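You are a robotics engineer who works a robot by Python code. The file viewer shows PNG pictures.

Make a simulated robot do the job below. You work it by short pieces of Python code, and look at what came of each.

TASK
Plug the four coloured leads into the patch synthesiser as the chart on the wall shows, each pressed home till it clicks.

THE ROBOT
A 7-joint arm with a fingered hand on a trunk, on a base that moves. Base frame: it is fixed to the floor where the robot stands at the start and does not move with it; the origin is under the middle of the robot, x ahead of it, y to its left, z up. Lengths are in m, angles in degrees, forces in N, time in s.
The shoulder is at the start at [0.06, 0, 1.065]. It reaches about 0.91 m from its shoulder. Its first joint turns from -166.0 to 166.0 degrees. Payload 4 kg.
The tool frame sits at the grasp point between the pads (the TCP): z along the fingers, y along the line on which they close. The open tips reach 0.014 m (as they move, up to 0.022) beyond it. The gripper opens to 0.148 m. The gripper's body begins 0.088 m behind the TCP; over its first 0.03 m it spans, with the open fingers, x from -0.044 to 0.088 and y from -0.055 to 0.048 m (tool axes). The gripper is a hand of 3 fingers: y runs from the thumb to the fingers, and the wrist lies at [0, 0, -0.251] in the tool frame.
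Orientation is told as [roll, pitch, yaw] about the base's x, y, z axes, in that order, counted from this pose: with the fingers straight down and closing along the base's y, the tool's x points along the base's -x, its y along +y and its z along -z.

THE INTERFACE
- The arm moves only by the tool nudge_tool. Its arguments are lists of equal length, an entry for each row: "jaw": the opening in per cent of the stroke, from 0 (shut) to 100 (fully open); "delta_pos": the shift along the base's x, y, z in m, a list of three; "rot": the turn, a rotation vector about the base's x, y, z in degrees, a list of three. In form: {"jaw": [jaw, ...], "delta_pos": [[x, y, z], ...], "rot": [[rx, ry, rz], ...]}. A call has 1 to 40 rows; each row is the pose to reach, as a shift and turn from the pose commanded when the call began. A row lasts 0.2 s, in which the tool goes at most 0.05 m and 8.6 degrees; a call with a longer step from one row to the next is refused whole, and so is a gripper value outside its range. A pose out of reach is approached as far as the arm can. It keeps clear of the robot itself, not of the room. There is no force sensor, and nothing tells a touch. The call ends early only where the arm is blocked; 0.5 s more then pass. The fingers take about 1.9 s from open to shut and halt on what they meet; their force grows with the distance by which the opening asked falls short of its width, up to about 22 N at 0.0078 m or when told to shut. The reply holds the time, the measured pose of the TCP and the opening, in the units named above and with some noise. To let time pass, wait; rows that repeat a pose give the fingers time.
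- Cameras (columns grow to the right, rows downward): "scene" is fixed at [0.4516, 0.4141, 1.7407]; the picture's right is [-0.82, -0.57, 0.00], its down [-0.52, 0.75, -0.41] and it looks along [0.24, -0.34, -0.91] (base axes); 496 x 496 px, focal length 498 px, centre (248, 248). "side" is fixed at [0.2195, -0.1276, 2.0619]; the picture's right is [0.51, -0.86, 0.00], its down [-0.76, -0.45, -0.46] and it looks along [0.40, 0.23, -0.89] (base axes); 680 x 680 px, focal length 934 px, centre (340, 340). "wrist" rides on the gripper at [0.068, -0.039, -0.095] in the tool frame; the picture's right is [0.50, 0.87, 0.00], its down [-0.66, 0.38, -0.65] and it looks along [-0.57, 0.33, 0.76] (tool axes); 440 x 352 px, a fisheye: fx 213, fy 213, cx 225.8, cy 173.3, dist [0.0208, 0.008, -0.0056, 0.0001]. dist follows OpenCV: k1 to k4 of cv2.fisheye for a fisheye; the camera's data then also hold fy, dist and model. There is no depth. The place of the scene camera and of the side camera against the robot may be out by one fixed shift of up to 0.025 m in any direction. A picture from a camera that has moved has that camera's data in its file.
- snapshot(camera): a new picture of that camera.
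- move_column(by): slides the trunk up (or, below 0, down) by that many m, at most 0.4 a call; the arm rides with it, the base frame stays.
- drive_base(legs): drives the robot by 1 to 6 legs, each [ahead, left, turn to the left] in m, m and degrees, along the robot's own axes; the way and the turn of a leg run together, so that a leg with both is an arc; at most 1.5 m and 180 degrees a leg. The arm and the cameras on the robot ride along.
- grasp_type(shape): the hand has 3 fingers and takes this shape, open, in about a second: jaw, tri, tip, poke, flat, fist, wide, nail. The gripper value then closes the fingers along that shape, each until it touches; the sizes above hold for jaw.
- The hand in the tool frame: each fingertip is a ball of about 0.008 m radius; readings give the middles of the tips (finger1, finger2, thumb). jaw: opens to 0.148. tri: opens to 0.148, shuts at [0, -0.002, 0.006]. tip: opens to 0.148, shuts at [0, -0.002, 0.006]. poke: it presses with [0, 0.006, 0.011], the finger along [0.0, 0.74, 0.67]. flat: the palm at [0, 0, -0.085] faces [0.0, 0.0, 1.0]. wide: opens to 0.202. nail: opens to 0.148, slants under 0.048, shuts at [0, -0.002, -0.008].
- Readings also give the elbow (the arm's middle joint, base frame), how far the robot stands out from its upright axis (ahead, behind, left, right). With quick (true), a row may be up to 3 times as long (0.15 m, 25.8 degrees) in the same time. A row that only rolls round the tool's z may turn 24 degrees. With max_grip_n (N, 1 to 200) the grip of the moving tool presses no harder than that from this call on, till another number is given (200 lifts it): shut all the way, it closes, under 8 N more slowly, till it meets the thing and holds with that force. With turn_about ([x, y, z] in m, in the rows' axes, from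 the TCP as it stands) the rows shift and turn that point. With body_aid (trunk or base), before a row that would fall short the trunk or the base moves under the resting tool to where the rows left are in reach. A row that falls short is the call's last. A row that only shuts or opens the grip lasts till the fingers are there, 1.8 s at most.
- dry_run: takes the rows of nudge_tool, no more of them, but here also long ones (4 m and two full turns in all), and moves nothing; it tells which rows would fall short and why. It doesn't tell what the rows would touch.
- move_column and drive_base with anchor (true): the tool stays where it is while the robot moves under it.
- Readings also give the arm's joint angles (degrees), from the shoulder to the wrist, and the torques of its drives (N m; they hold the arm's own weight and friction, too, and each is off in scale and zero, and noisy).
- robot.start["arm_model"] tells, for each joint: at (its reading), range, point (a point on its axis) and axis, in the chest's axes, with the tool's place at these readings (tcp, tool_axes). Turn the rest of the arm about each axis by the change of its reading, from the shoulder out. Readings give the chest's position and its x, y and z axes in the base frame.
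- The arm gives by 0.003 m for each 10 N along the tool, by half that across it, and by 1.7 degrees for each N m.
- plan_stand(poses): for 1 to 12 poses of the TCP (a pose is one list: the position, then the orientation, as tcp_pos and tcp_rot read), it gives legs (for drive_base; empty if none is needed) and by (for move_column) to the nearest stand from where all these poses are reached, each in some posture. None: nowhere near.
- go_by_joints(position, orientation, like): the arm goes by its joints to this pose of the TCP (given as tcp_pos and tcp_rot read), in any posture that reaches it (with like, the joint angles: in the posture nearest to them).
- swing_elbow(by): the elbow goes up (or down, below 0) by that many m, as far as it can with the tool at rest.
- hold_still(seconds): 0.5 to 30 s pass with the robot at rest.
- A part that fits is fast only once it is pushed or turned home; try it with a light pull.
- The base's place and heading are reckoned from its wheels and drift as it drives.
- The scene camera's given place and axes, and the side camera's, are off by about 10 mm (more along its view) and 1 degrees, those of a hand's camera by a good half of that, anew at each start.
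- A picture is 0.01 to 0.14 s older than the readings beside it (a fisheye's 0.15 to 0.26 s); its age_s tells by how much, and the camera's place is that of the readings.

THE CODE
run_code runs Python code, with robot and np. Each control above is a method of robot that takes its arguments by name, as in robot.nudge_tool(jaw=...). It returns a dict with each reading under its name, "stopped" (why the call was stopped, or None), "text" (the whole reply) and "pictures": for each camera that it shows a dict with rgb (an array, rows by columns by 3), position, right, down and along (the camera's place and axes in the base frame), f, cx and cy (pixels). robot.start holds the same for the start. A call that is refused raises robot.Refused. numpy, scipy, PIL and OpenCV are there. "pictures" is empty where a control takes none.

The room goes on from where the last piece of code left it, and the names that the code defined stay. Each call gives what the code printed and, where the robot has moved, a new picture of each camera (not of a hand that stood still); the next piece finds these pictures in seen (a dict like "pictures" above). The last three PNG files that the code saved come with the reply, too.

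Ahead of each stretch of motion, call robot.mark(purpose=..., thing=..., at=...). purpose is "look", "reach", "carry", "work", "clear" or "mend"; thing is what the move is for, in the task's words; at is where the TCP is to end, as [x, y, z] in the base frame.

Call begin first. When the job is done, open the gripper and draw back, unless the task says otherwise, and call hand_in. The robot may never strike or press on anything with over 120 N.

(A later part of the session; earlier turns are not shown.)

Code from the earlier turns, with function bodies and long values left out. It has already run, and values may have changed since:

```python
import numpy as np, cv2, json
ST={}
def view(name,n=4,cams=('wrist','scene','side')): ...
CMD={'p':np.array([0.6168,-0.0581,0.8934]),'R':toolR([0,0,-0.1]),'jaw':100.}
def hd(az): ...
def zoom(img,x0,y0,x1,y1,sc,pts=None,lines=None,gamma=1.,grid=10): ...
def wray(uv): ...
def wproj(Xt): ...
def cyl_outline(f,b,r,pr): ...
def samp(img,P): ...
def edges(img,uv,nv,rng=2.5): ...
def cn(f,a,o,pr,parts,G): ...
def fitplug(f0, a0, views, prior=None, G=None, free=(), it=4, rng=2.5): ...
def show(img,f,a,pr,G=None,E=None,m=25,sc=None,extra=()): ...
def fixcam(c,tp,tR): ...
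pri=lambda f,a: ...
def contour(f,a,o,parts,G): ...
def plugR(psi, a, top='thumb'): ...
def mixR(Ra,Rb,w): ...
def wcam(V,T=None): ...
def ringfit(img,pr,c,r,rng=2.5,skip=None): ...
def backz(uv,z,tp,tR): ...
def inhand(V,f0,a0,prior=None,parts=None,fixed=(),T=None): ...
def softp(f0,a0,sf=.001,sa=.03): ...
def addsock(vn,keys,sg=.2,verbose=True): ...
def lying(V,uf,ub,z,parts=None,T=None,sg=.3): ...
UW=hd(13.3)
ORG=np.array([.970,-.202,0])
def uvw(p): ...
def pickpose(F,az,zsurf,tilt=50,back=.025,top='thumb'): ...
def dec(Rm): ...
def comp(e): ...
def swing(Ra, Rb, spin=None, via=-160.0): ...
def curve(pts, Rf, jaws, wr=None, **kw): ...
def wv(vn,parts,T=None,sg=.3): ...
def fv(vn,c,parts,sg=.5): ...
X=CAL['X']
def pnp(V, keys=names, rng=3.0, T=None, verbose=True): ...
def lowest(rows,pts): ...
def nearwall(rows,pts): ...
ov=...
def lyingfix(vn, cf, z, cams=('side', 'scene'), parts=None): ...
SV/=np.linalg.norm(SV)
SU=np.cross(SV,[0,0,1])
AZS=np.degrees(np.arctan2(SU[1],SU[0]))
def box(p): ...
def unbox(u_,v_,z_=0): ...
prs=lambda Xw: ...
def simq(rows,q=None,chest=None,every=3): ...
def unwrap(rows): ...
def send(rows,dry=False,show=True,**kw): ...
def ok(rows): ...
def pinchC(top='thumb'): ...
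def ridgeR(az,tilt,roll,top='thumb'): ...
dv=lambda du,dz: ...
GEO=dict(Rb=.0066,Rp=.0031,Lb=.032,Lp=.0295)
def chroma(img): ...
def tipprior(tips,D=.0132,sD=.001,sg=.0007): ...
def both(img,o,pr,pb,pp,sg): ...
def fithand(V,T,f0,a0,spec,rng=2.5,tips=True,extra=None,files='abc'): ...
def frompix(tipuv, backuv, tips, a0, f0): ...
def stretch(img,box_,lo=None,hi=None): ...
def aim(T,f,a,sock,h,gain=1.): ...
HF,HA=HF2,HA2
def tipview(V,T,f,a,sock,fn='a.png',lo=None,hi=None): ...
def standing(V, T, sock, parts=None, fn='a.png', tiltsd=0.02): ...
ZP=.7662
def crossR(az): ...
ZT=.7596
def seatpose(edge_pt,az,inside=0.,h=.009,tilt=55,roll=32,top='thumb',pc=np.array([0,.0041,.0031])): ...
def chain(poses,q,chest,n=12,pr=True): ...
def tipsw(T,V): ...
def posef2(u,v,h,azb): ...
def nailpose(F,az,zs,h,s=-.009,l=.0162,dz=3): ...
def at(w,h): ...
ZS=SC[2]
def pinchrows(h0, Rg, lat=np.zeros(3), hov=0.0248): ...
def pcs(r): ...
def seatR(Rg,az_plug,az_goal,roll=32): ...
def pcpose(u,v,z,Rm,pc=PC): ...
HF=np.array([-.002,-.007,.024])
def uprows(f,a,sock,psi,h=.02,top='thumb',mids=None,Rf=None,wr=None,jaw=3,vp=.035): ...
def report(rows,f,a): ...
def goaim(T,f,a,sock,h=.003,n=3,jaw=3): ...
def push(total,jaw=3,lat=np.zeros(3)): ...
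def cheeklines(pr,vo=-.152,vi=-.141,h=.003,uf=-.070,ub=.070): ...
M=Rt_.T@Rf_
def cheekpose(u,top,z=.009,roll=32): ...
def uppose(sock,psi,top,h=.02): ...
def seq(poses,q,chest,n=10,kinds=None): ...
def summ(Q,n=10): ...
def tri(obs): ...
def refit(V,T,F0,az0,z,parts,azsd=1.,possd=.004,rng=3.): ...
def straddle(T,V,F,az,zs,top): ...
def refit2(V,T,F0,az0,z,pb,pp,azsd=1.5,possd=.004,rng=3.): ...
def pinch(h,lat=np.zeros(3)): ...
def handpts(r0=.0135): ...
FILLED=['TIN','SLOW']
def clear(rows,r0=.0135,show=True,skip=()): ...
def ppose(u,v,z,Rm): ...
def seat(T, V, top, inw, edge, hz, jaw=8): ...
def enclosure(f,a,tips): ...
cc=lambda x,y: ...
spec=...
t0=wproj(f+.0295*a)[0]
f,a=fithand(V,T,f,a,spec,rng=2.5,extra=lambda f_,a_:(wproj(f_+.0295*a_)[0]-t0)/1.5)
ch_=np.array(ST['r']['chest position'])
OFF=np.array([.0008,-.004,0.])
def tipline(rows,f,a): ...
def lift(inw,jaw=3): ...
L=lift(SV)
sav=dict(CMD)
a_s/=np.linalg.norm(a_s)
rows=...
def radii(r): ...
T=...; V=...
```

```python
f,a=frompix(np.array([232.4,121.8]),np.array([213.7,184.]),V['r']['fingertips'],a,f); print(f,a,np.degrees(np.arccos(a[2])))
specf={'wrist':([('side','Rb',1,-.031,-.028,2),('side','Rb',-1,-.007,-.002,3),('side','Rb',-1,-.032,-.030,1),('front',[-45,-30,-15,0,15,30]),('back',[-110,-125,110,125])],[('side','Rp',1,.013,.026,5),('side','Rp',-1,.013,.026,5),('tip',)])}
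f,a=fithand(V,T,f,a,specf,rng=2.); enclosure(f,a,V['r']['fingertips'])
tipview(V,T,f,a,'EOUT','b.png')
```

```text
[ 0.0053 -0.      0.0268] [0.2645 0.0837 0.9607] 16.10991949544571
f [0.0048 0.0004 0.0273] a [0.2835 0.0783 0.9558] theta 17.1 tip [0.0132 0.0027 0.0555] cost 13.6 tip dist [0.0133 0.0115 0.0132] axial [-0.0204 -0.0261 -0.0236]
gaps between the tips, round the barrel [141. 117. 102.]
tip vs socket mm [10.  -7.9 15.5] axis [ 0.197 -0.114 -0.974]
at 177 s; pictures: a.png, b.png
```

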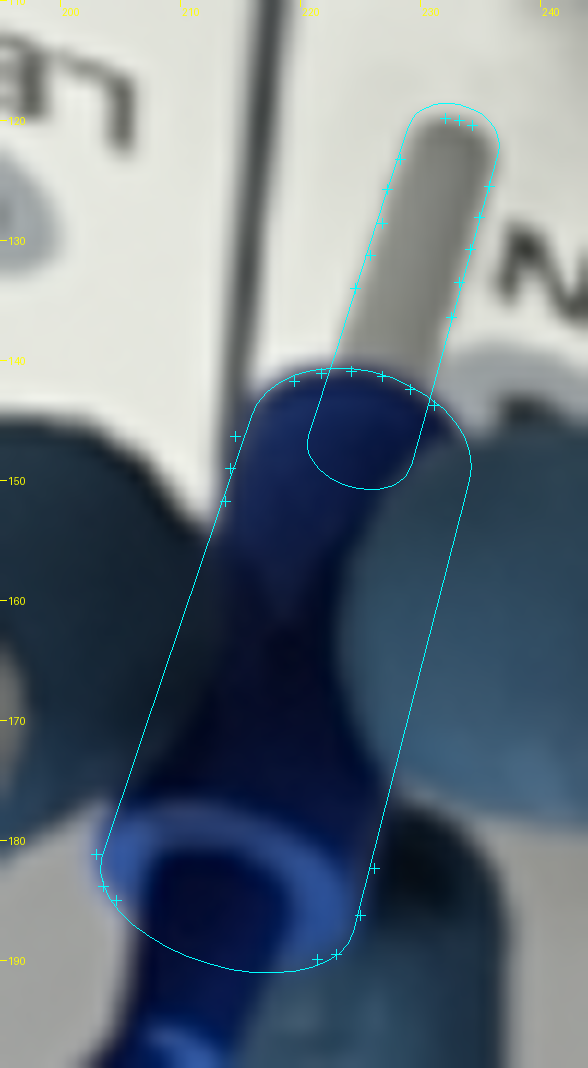

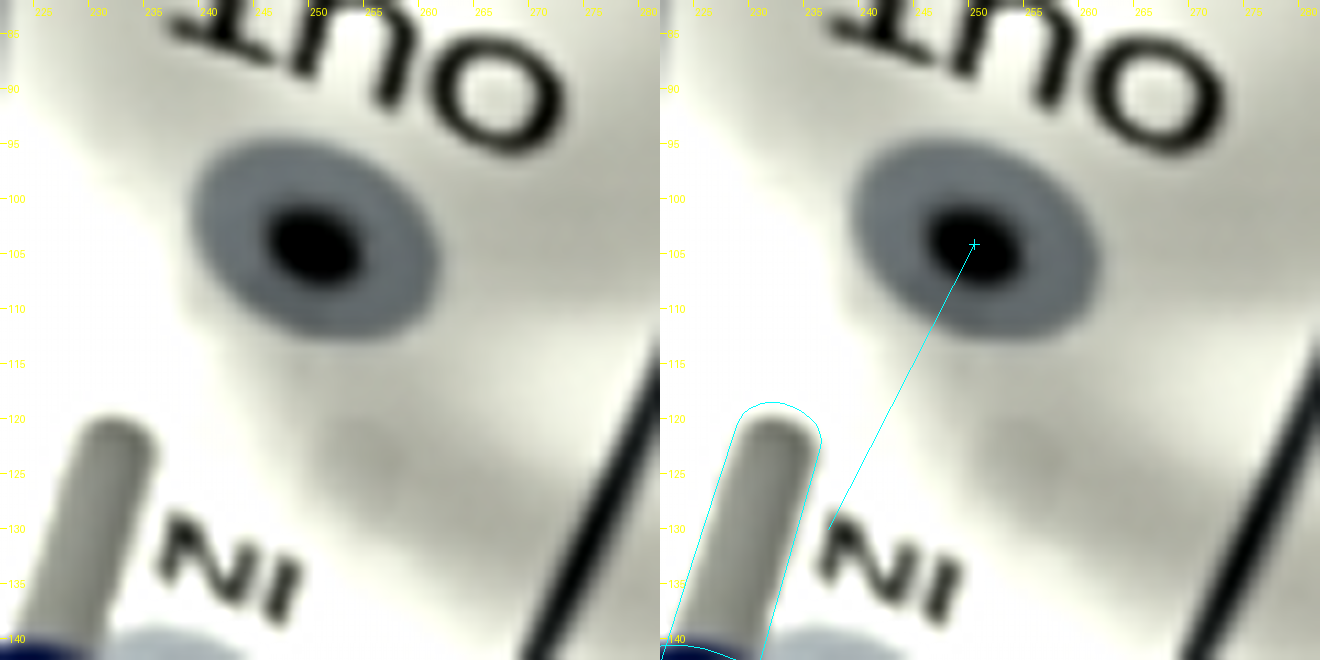

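```python
r=goaim(T,f,a,'EOUT',.004)
V=view('v59'); T=pnp(V)
specn={'wrist':(specf['wrist'][0],[('side','Rp',1,.013,.020,4),('side','Rp',-1,.013,.020,4)])}
f0_,a0_=f,a
f,a=fithand(V,T,f,a,specn,rng=2.,files='cde',extra=lambda f_,a_:np.r_[(a_-a0_)/.03,(f_-f0_)/.002])
tipview(V,T,f,a,'EOUT','b.png')
```

```text
t 178.6 err mm [ 0.9 -0.5 -1.2] deg [ 0.1 -0.1  0. ] w 0.0149 tips [[9.5, 6.1, 4.1], [-10.6, 6.4, 4.1], [-0.2, -14.5, 5.3]] 
  q [-15.5, 14.9, 26.5, 58.1, -21.4, 98.6, -50.8] tau [-0.27, -11.08, 0.7, -5.96, -0.35, -0.1, 0.0]
pnp ['FAST', 'LEFT', 'SLOW', 'TOUT', 'FOUT', 'EOUT', 'RIGHT'] shift mm [ 0.4 -3.6  1.2] deg [-0.44 -0.05 -0.02] cost 4.9
f [0.0048 0.0015 0.027 ] a [0.2498 0.1403 0.9581] theta 16.6 tip [0.0122 0.0056 0.0553] cost 17.5 tip dist [0.0128 0.0125 0.0127] axial [-0.0201 -0.0251 -0.0243]
tip vs socket mm [2.3 1.7 4.6] axis [ 0.039  0.056 -0.998]
at 179 s; pictures: scene, wrist, side, c.png, b.png
```

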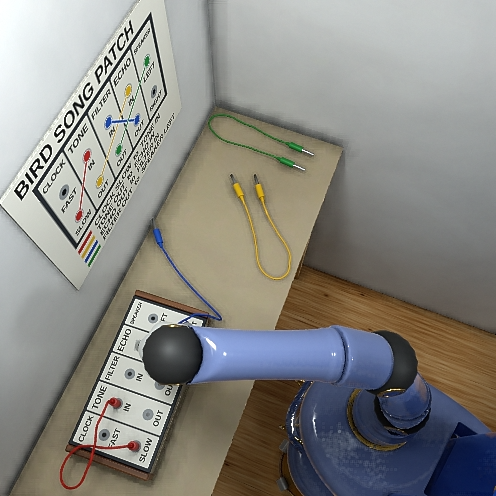

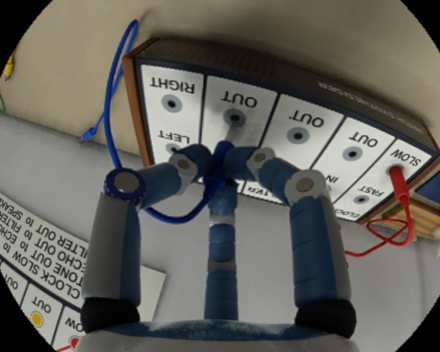

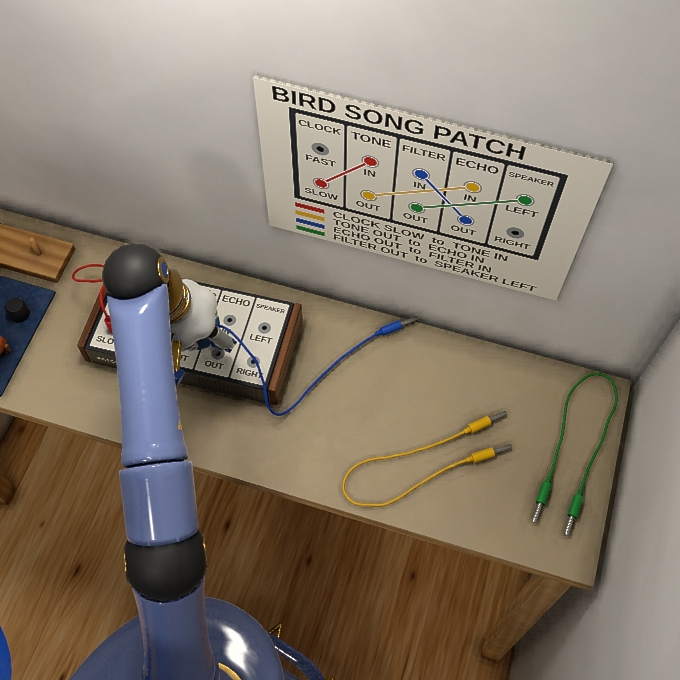

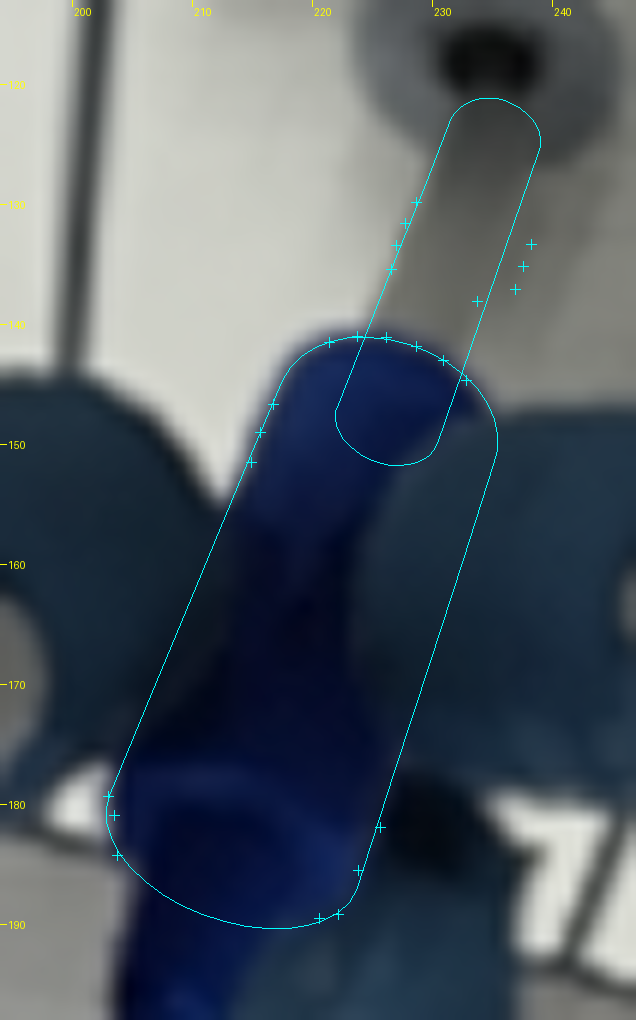

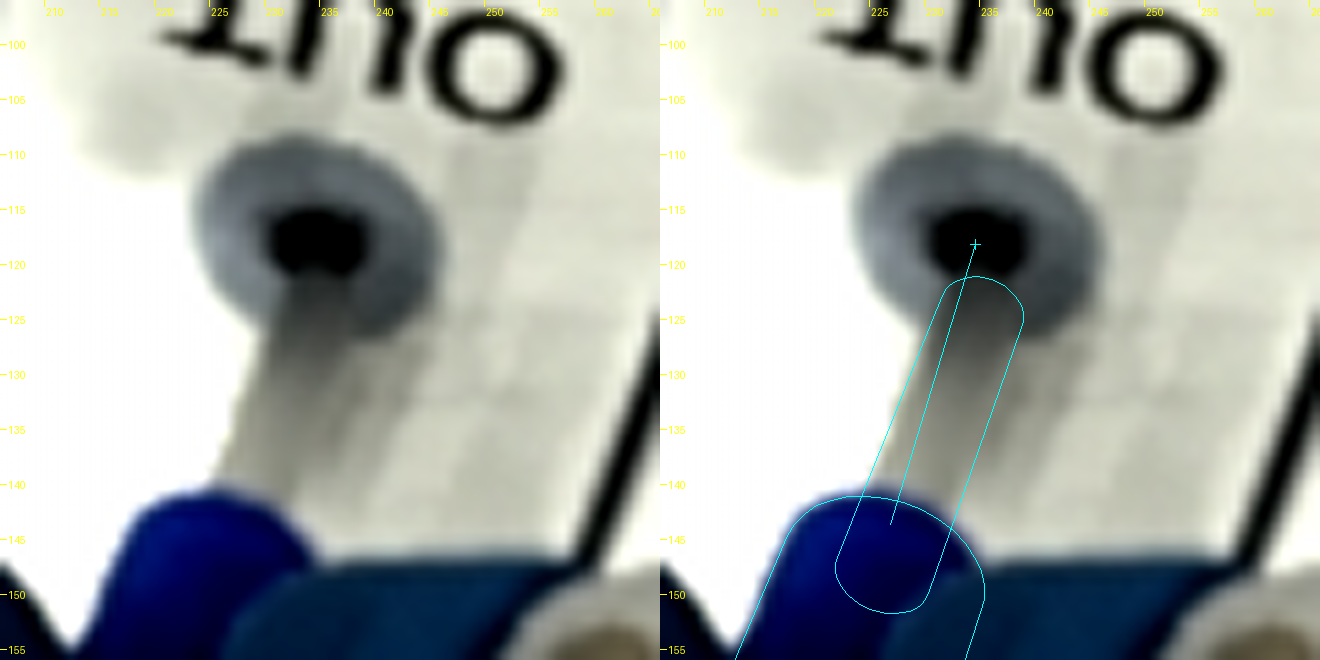

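```python
spect={'wrist':(specf['wrist'][0],[('side','Rp',-1,.010,.024,6),('tip',)])}
f,a=fithand(V,T,f,a,spect,rng=2.,files='cde',extra=lambda f_,a_:np.r_[(a_-a0_)/.05,(f_-f0_)/.002])
tipview(V,T,f,a,'EOUT','a.png')
def goin(T,f,a,sock,depth=.009,jaw=3,gain=1.):
    p1,R1=aim(T,f,a,sock,.002,gain); p0,R0=CMD['p'].copy(),CMD['R']
    rows=[(p1+[0,0,.001],R1,jaw)]+[(p1-[0,0,d],R1,jaw) for d in(.0015,.006,depth+.002)]
    return send(rows)
robot.mark(purpose='work',thing='blue lead',at=[float(x) for x in X['EOUT']+[0,0,.026]])
r=goin(T,f,a,'EOUT',gain=.8)
V=view('v60'); T=pnp(V)
f0_,a0_=f,a
f,a=fithand(V,T,f,a,{'wrist':(specf['wrist'][0],[('side','Rp',-1,.008,.016,4)])},rng=2.,files='cde',extra=lambda f_,a_:np.r_[(a_-a0_)/.03,(f_-f0_)/.002])
tipview(V,T,f,a,'EOUT','b.png')
```

```text
f [0.0053 0.0014 0.027 ] a [0.3081 0.1177 0.944 ] theta 19.3 tip [0.0144 0.0048 0.0548] cost 12.8 tip dist [0.0132 0.0114 0.0132] axial [-0.0197 -0.0259 -0.024 ]
tip vs socket mm [-0.1  1.8  4.5] axis [-0.022  0.038 -0.999]
t 179.8 err mm [-1.3 -0.9 -1.9] deg [-0.   0.1 -0. ] w 0.0147 tips [[9.5, 6.1, 4.1], [-10.6, 6.4, 4.1], [-0.2, -14.5, 5.3]] 
  q [-16.0, 13.8, 26.3, 62.5, -22.8, 96.2, -49.7] tau [-0.27, -10.64, 0.97, -5.93, -0.36, -0.16, 0.06]
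pnp ['FAST', 'SLOW', 'TOUT', 'FOUT', 'EOUT', 'RIGHT'] shift mm [ 1.2 -2.4 -0.4] deg [-0.07  0.01 -0.17] cost 0.9
f [0.0042 0.0018 0.0277] a [0.2271 0.1497 0.9623] theta 15.8 tip [0.0109 0.0062 0.0561] cost 8.9 tip dist [0.0129 0.0124 0.0127] axial [-0.0208 -0.0254 -0.025 ]
tip vs socket mm [ 2.7  0.1 -8.6] axis [ 0.077  0.035 -0.996]
at 180 s; pictures: scene, wrist, side, a.png, c.png, b.png
```

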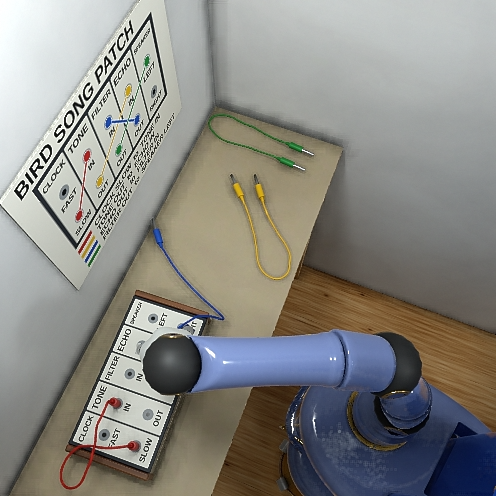

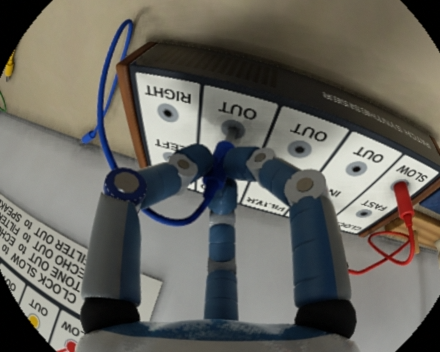

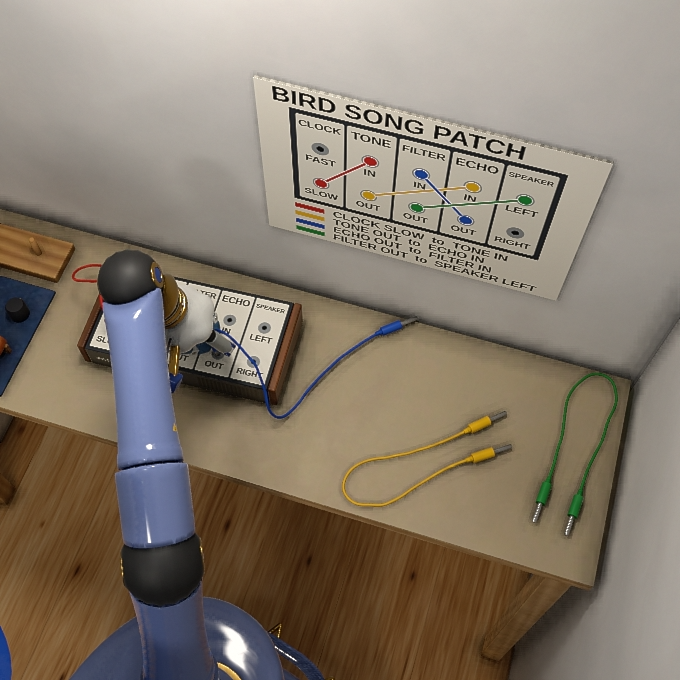

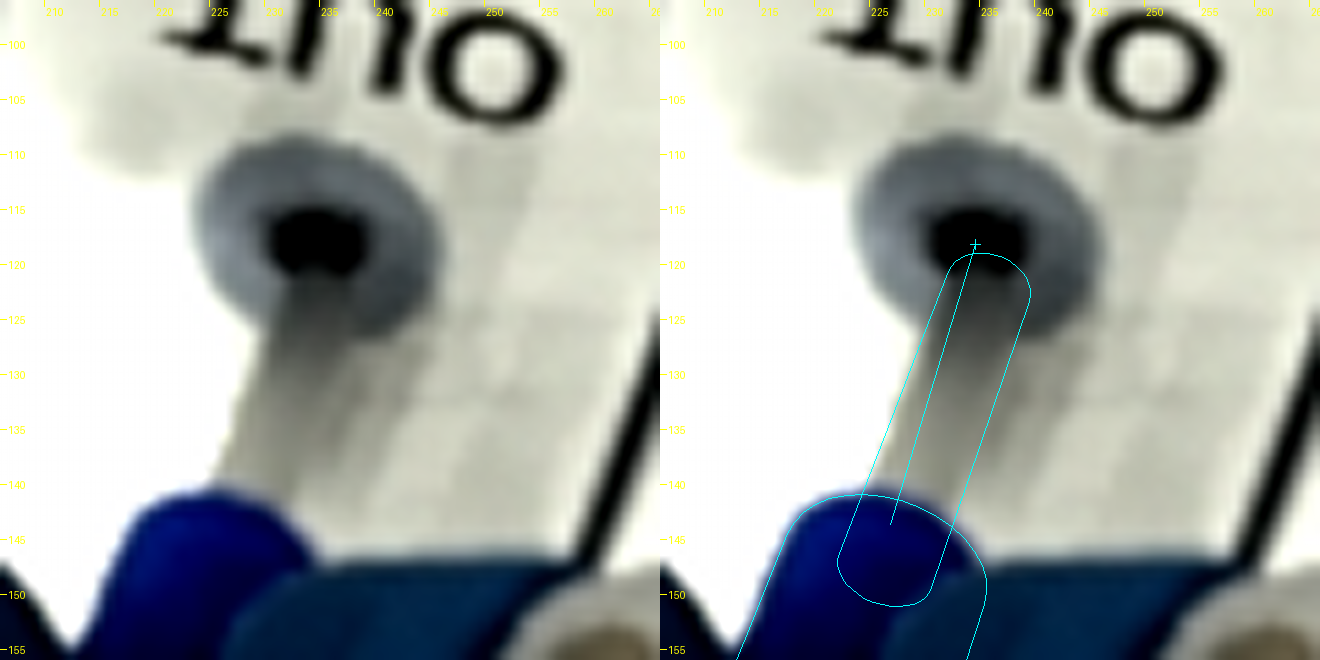

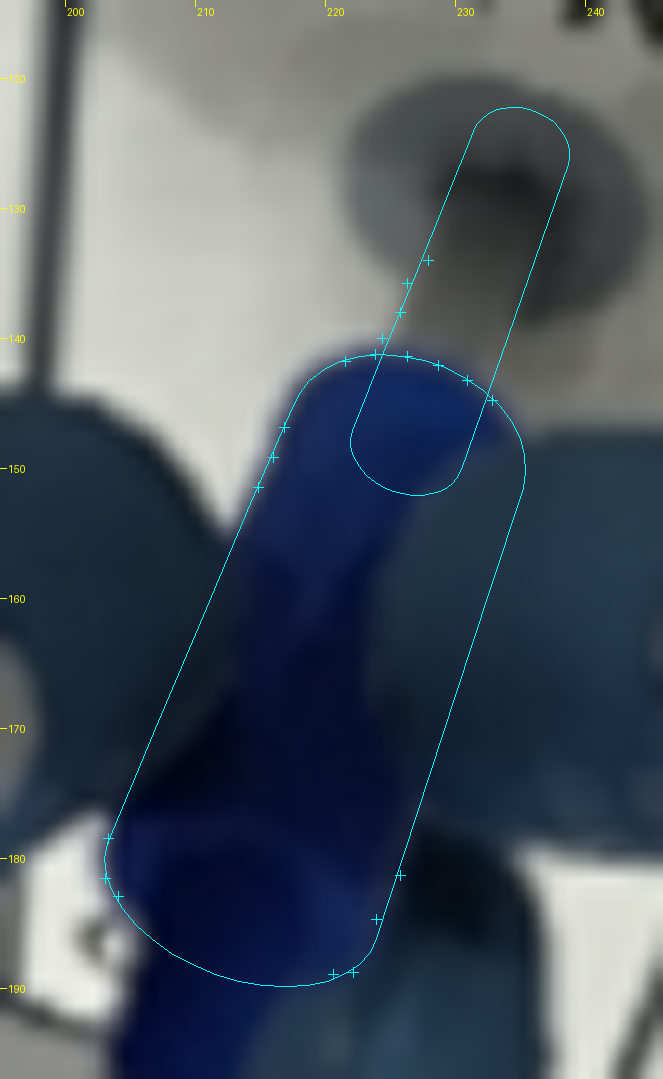

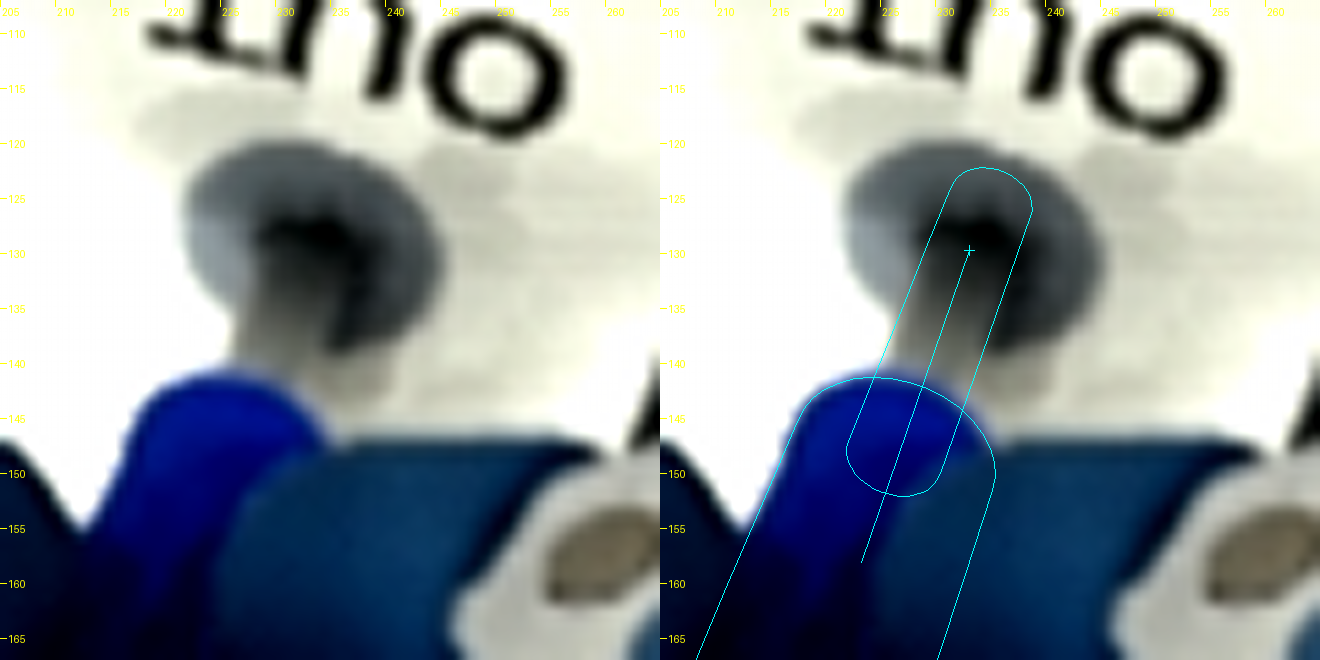

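```python
r=push(.0305,lat=.0008*SU+.0012*SV)
V=view('v61'); T=pnp(V)
PS_F1=[('side','Rb',1,-.031,-.028,2),('side','Rb',-1,-.007,-.002,3),('side','Rb',-1,-.032,-.030,1),('front',[-45,-30,-15,0,15,30]),('back',[-110,-125,110,125])]
standing(V,T,'EOUT',parts=PS_F1,fn='a.png')
print(tipsw(T,V)[:,2]-ZS)
```

```text
t 181.8 err mm [-0.2 -0.8  6.2] deg [-0.  -0.2 -0. ] w 0.0169 tips [[8.0, 4.5, 1.9], [-10.6, 6.4, 4.1], [-0.3, -13.3, 3.9]] 
  q [-15.1, 12.2, 26.1, 69.0, -22.0, 91.1, -48.4] tau [-0.66, -2.76, 0.98, 0.09, 1.34, 0.48, 0.04]
pnp ['FAST', 'FIN', 'SLOW', 'TOUT', 'RIGHT'] shift mm [ 0.8 -1.6 -0.5] deg [-0.07  0.01 -0.03] cost 0.7
EOUT barrel front over panel mm -0.4 side [0.2 0.3] axis [ 0.031 -0.014 -0.999] cost 7.2
[0.0203 0.0237 0.0229]
at 182 s; pictures: scene, wrist, side, a.png
```

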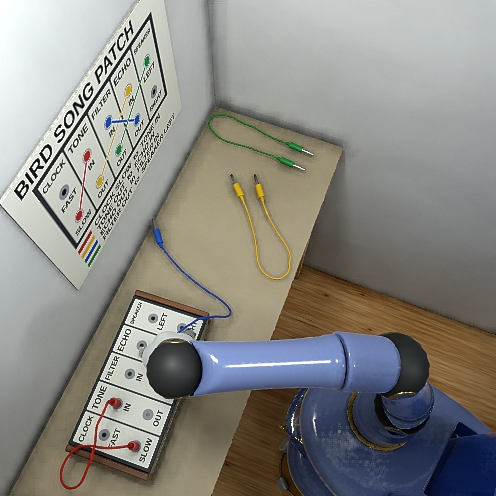

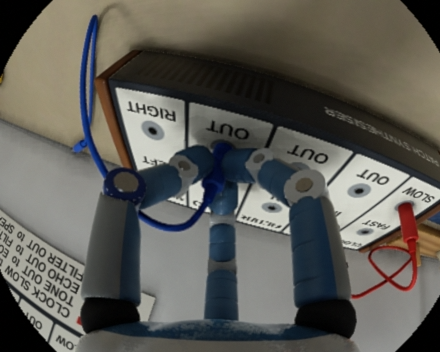

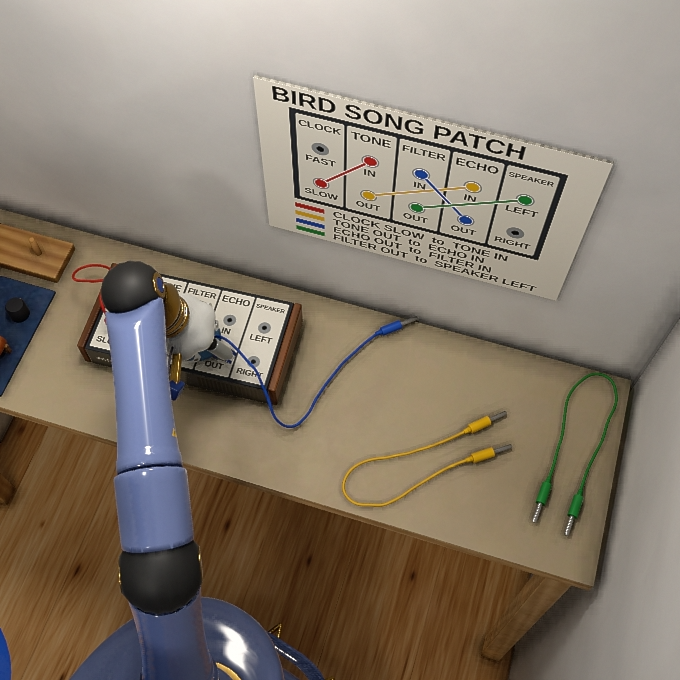

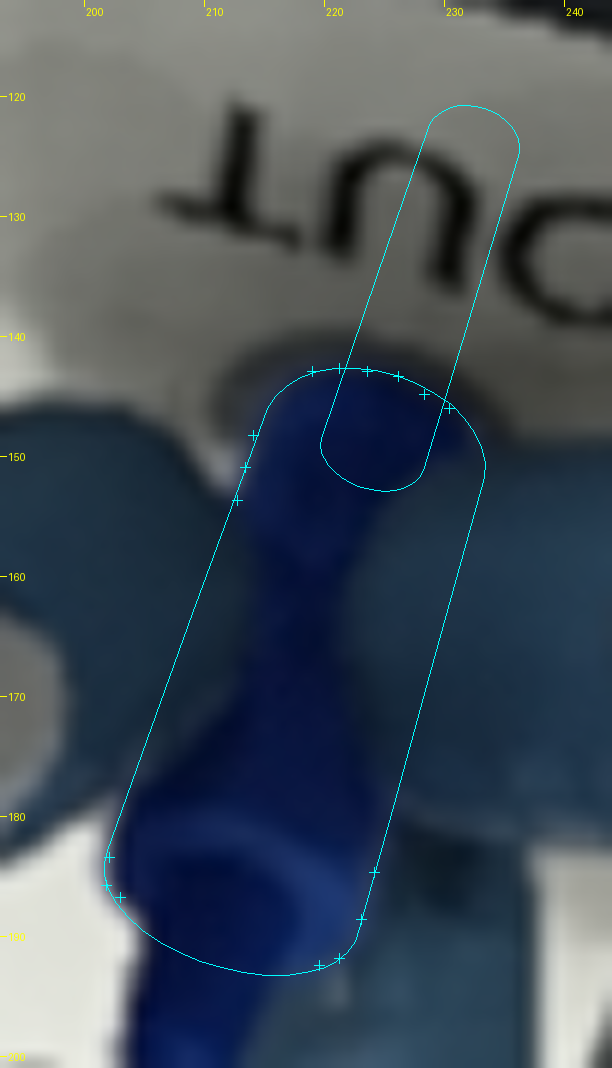

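```python
def tug():
    p0=CMD['p'].copy(); R_=CMD['R']
    return send([(p0+[0,0,h],R_,3) for h in(.004,.009,.012)])
r=tug(); FILLED.append('EOUT')
V=view('v62'); T=pnp(V)
standing(V,T,'EOUT',parts=PS_F1,fn=None)
Fb2,azb2,ims=lyingfix('v62',('side',np.array([401.,324.5]),np.array([382.,331.5])),ZP); print(box(Fb2),azb2-AZS,uvw(Fb2+.0295*hd(azb2))); ims[0].save('a.png'); ims[1].save('b.png')
OFF=np.array([.0005,-.0025,-.001])
for top in ['f1','thumb']:
    for sk in [0,8,15]:
        G,Rg=pickpose(Fb2,azb2+sk,ZT,55,.022,top); G=G+.022*(hd(azb2+sk)-hd(azb2))
        P,lab=handpts(.0225); W=G+P[:,:3]@Rg.T; dw=-(W-ORG)@UW-P[:,3]
        print(top,sk,{k:round(dw[lab==k].min()*1000) for k in sorted(set(lab))}); clear([(G-OFF+[0,0,.01],Rg,20)],.0225)
```

```text
t 182.7 err mm [ 0.5 -2.4 -4.8] deg [-0.2  0.5  0.1] w 0.0163 tips [[9.2, 5.2, 3.4], [-9.4, 7.1, 4.0], [-0.3, -13.3, 3.9]] 
  q [-15.2, 12.8, 26.1, 67.6, -21.8, 92.3, -49.0] tau [1.3, -14.98, 0.29, -9.14, -1.4, -1.02, 0.05]
pnp ['FAST', 'FIN', 'SLOW', 'TOUT', 'RIGHT'] shift mm [-0.7 -2.8  0.7] deg [-0.06 -0.05 -0.16] cost 2.0
EOUT barrel front over panel mm -0.3 side [0.1 0.3] axis [ 0.024 -0.007 -1.   ] cost 7.7
front [0.8763 0.1387 0.7662] [-0.0128  0.3532  0.7662] az -35.7 cost 16.4
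[ 0.1103 -0.3004 -0.0479] -52.39559570187462 [0.0065 0.3309 0.7662]
f1 0 {np.str_('body'): 39, np.str_('cam'): -14, np.str_('f10'): 7, np.str_('f11'): 7, np.str_('f12'): 16, np.str_('f20'): 37, np.str_('f21'): 55, np.str_('f22'): 79, np.str_('th0'): 4, np.str_('th1'): 3, np.str_('th2'): 12, np.str_('wrist'): 77}
1:wall/cam -14
f1 8 {np.str_('body'): 49, np.str_('cam'): 0, np.str_('f10'): 6, np.str_('f11'): 5, np.str_('f12'): 17, np.str_('f20'): 35, np.str_('f21'): 53, np.str_('f22'): 79, np.str_('th0'): 9, np.str_('th1'): 9, np.str_('th2'): 21, np.str_('wrist'): 90}
1:wall/cam -0
f1 15 {np.str_('body'): 57, np.str_('cam'): 12, np.str_('f10'): 5, np.str_('f11'): 4, np.str_('f12'): 17, np.str_('f20'): 33, np.str_('f21'): 51, np.str_('f22'): 79, np.str_('th0'): 12, np.str_('th1'): 13, np.str_('th2'): 29, np.str_('wrist'): 100}
1:wall/f11 4
thumb 0 {np.str_('body'): 39, np.str_('cam'): 104, np.str_('f10'): 37, np.str_('f11'): 55, np.str_('f12'): 79, np.str_('f20'): 4, np.str_('f21'): 3, np.str_('f22'): 12, np.str_('th0'): 7, np.str_('th1'): 7, np.str_('th2'): 16, np.str_('wrist'): 77}
1:wall/f21 3
thumb 8 {np.str_('body'): 49, np.str_('cam'): 102, np.str_('f10'): 35, np.str_('f11'): 53, np.str_('f12'): 79, np.str_('f20'): 9, np.str_('f21'): 9, np.str_('f22'): 21, np.str_('th0'): 6, np.str_('th1'): 5, np.str_('th2'): 17, np.str_('wrist'): 90}
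1:wall/th1 5
thumb 15 {np.str_('body'): 57, np.str_('cam'): 99, np.str_('f10'): 33, np.str_('f11'): 51, np.str_('f12'): 79, np.str_('f20'): 12, np.str_('f21'): 13, np.str_('f22'): 29, np.str_('th0'): 5, np.str_('th1'): 4, np.str_('th2'): 17, np.str_('wrist'): 100}
1:wall/th1 4
at 183 s; pictures: scene, wrist, side, a.png, b.png
```

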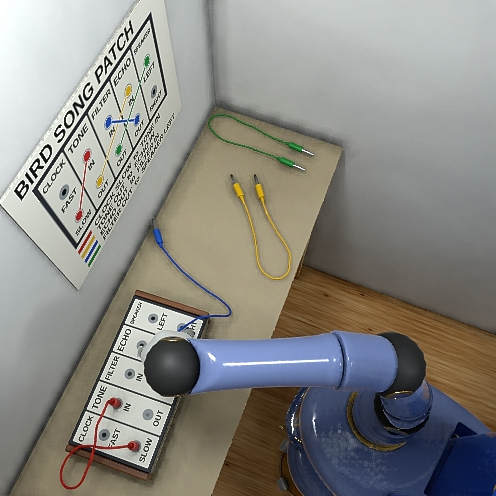

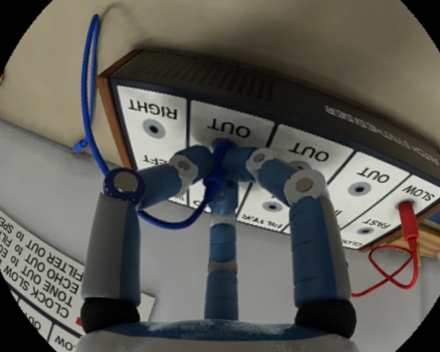

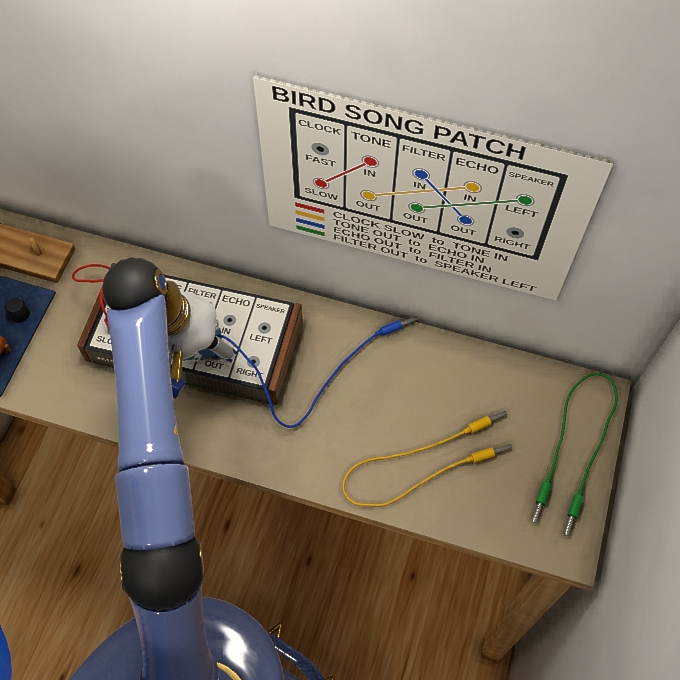

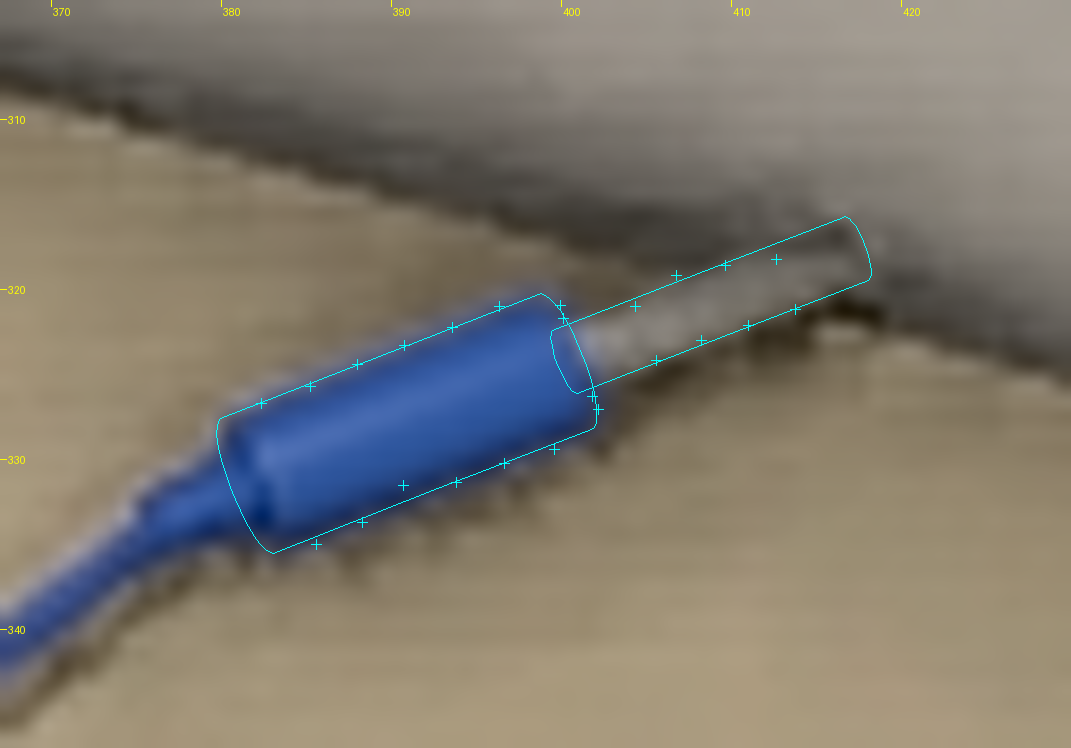

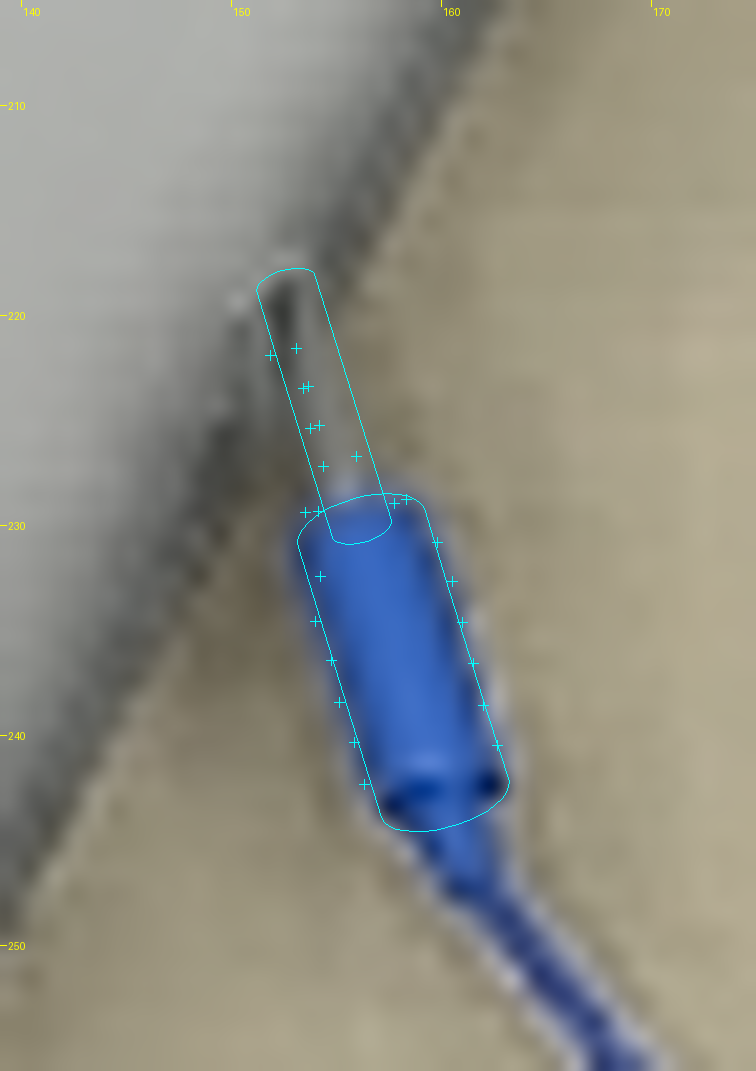

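```python
def pickat(F,az,sk=0,top='f1',zs=None,back=.022):
    G,Rg=pickpose(F,az+sk,ZT if zs is None else zs,55,back,top); return G+back*(hd(az+sk)-hd(az)),Rg
def leave(h=.052,jaw=20):
    p0=CMD['p'].copy(); R0=CMD['R']
    return [(p0-[0,0,.003],R0,jaw)]+[(p0+[0,0,x],R0,jaw) for x in(.006,.025,h)]
G,Rg=pickat(Fb2,azb2,12)
hov=G-OFF+[0,0,.016]
up=leave(); sav=dict(CMD); CMD.update(p=up[-1][0],jaw=20.)
Rf=swing(CMD['R'],Rg,spin=-175,via=-160)
fly=curve([unbox(-.03,-.07,.115),unbox(.0,-.19,.10),hov+[-.025,0,.045],hov],Rf,[20]*4,wr=[.15,.6,.96,1],vp=.04,vr=8)
CMD.update(sav)
rows=up+fly; print(len(rows)); clear(rows,.0225,skip=('EOUT',)); simq(rows); print(ok(rows))
```

```text
29
1:synth/f10 9 | 2:synth/f10 18 | 3:synth/f10 37 | 4:synth/f10 64 | 5:synth/f10 68 | 6:synth/f10 78 | 7:synth/f10 89 | 8:synth/f10 95 | 9:synth/f10 96 | 10:synth/f10 96 | 11:synth/f10 96 | 12:synth/th0 95 | 13:synth/th0 91 | 14:synth/th0 87 | 15:synth/th1 84 | 16:synth/th1 79 | 17:synth/th1 76 | 18:synth/th1 73 | 19:synth/th1 71 | 20:synth/th1 69 | 21:synth/th1 69 | 22:synth/th1 66 | 23:wall/f11 63 | 24:wall/f11 55 | 25:wall/f11 46 | 26:wall/f11 36 | 27:wall/f11 21 | 28:wall/f11 10 | 29:wall/f11 5
1 [-15.  13.  26.  68. -22.  92. -49.] 0.0
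4 [-19.  18.  26.  50. -26. 104. -51.] 0.0
7 [-21.  18.  24.  46. -28. 106. -38.] 0.0
10 [-20.  13.  20.  52. -28. 100. -18.] 0.0
13 [-17.   8.  17.  61. -28.  92.   2.] 0.0
16 [-15.   5.  13.  68. -29.  83.  22.] 0.0
19 [-13.   3.  11.  74. -31.  74.  43.] 0.0
22 [-11.   3.   8.  80. -33.  64.  67.] 0.0
25 [-10.   4.   6.  86. -39.  53.  93.] 0.0
28 [-12.  10.   2.  91. -50.  42. 124.] 0.0
29 [-13.  12.   1.  92. -52.  40. 128.] 0.0
every row is in reach
True
at 183 s; pictures: scene, wrist, side
```

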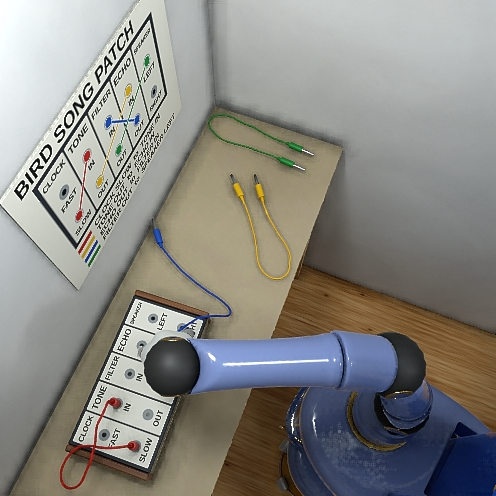

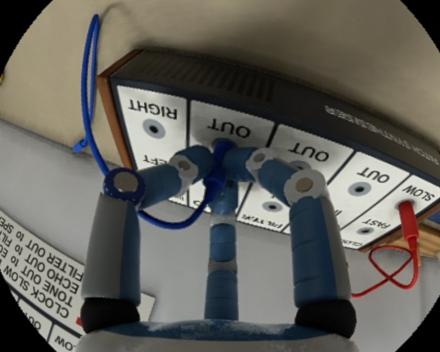

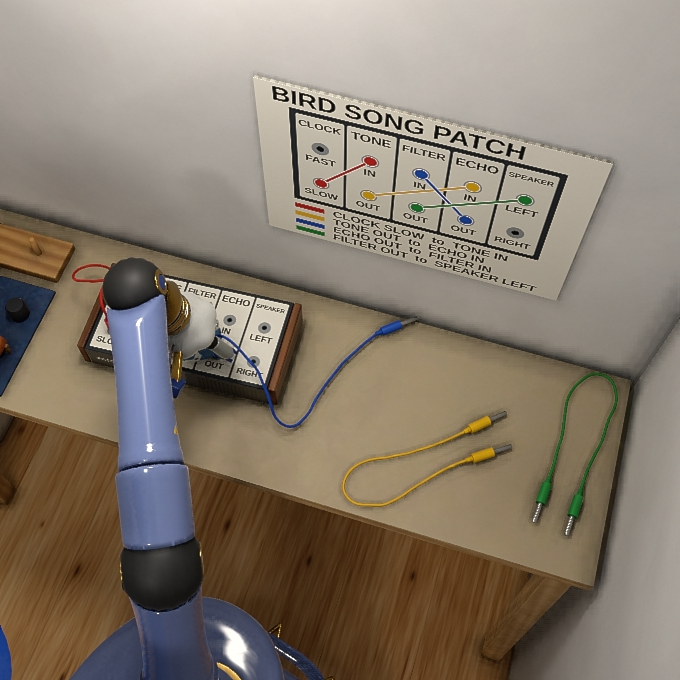

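```python
robot.mark(purpose='clear',thing='blue lead',at=[float(x) for x in up[-1][0]])
r=send(up,max_grip_n=8)
V=view('v63',cams=('scene','side'))
Fn,azn,ims=lyingfix('v63',('side',np.array([401.,324.5]),np.array([382.,331.5])),ZP); print((Fn-Fb2)*1000,azn-azb2)
if np.linalg.norm(Fn-Fb2)<.002 and abs(azn-azb2)<3:
    robot.mark(purpose='reach',thing='blue lead',at=[float(x) for x in G-OFF])
    r=send(fly)
    V=view('v64'); T=pnp(V)
    pr=wcam(V,T); a=hd(azb2)
    zoom(V['wrist']['f32'],140,100,290,240,8,gamma=.7,lines=[cyl_outline(Fb2,Fb2-.032*a,GEO['Rb'],pr),cyl_outline(Fb2+.0295*a,Fb2,.0031,pr)]).save('a.png')
    s,l,h=straddle(T,V,Fb2,azb2,ZT,'f1')
    zoom(V['scene']['f32'],110,190,270,360,6,gamma=.8).save('b.png')
```

```text
t 184.0 err mm [ 0.1 -0.8 -0. ] deg [-0.   0.3 -0. ] w 0.0292 tips [[18.3, 11.3, 6.4], [-19.5, 11.8, 6.3], [0.5, -21.2, 5.0]] 
  q [-18.9, 17.8, 26.3, 50.3, -25.5, 104.4, -51.5] tau [-0.08, -11.96, 0.62, -5.2, -0.37, -0.26, 0.07]
front [0.8763 0.1387 0.7662] [-0.0128  0.3532  0.7662] az -35.7 cost 17.6
[ 0.0305 -0.0084 -0.0022] 0.002570317120799359
t 189.4 err mm [-0.3 -2.1 -1. ] deg [0.2 0.  0.1] w 0.0294 tips [[19.2, 11.0, 5.7], [-19.5, 11.8, 6.3], [0.2, -21.7, 6.4]] 
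  q [-12.7, 11.6, 1.3, 92.5, -51.5, 39.7, 127.7] tau [0.57, -12.31, 0.05, -6.64, -0.45, -0.45, 0.03]
too few sockets []
pinch middle: along -0.0242 left -0.0015 height 0.0251 tips [(np.float64(-0.0062), np.float64(0.0028), np.float64(0.0523)), (np.float64(-0.0202), np.float64(-0.0206), np.float64(0.0249)), (np.float64(-0.0281), np.float64(0.0175), np.float64(0.0252))]
at 189 s; pictures: scene, wrist, side, a.png, b.png
```

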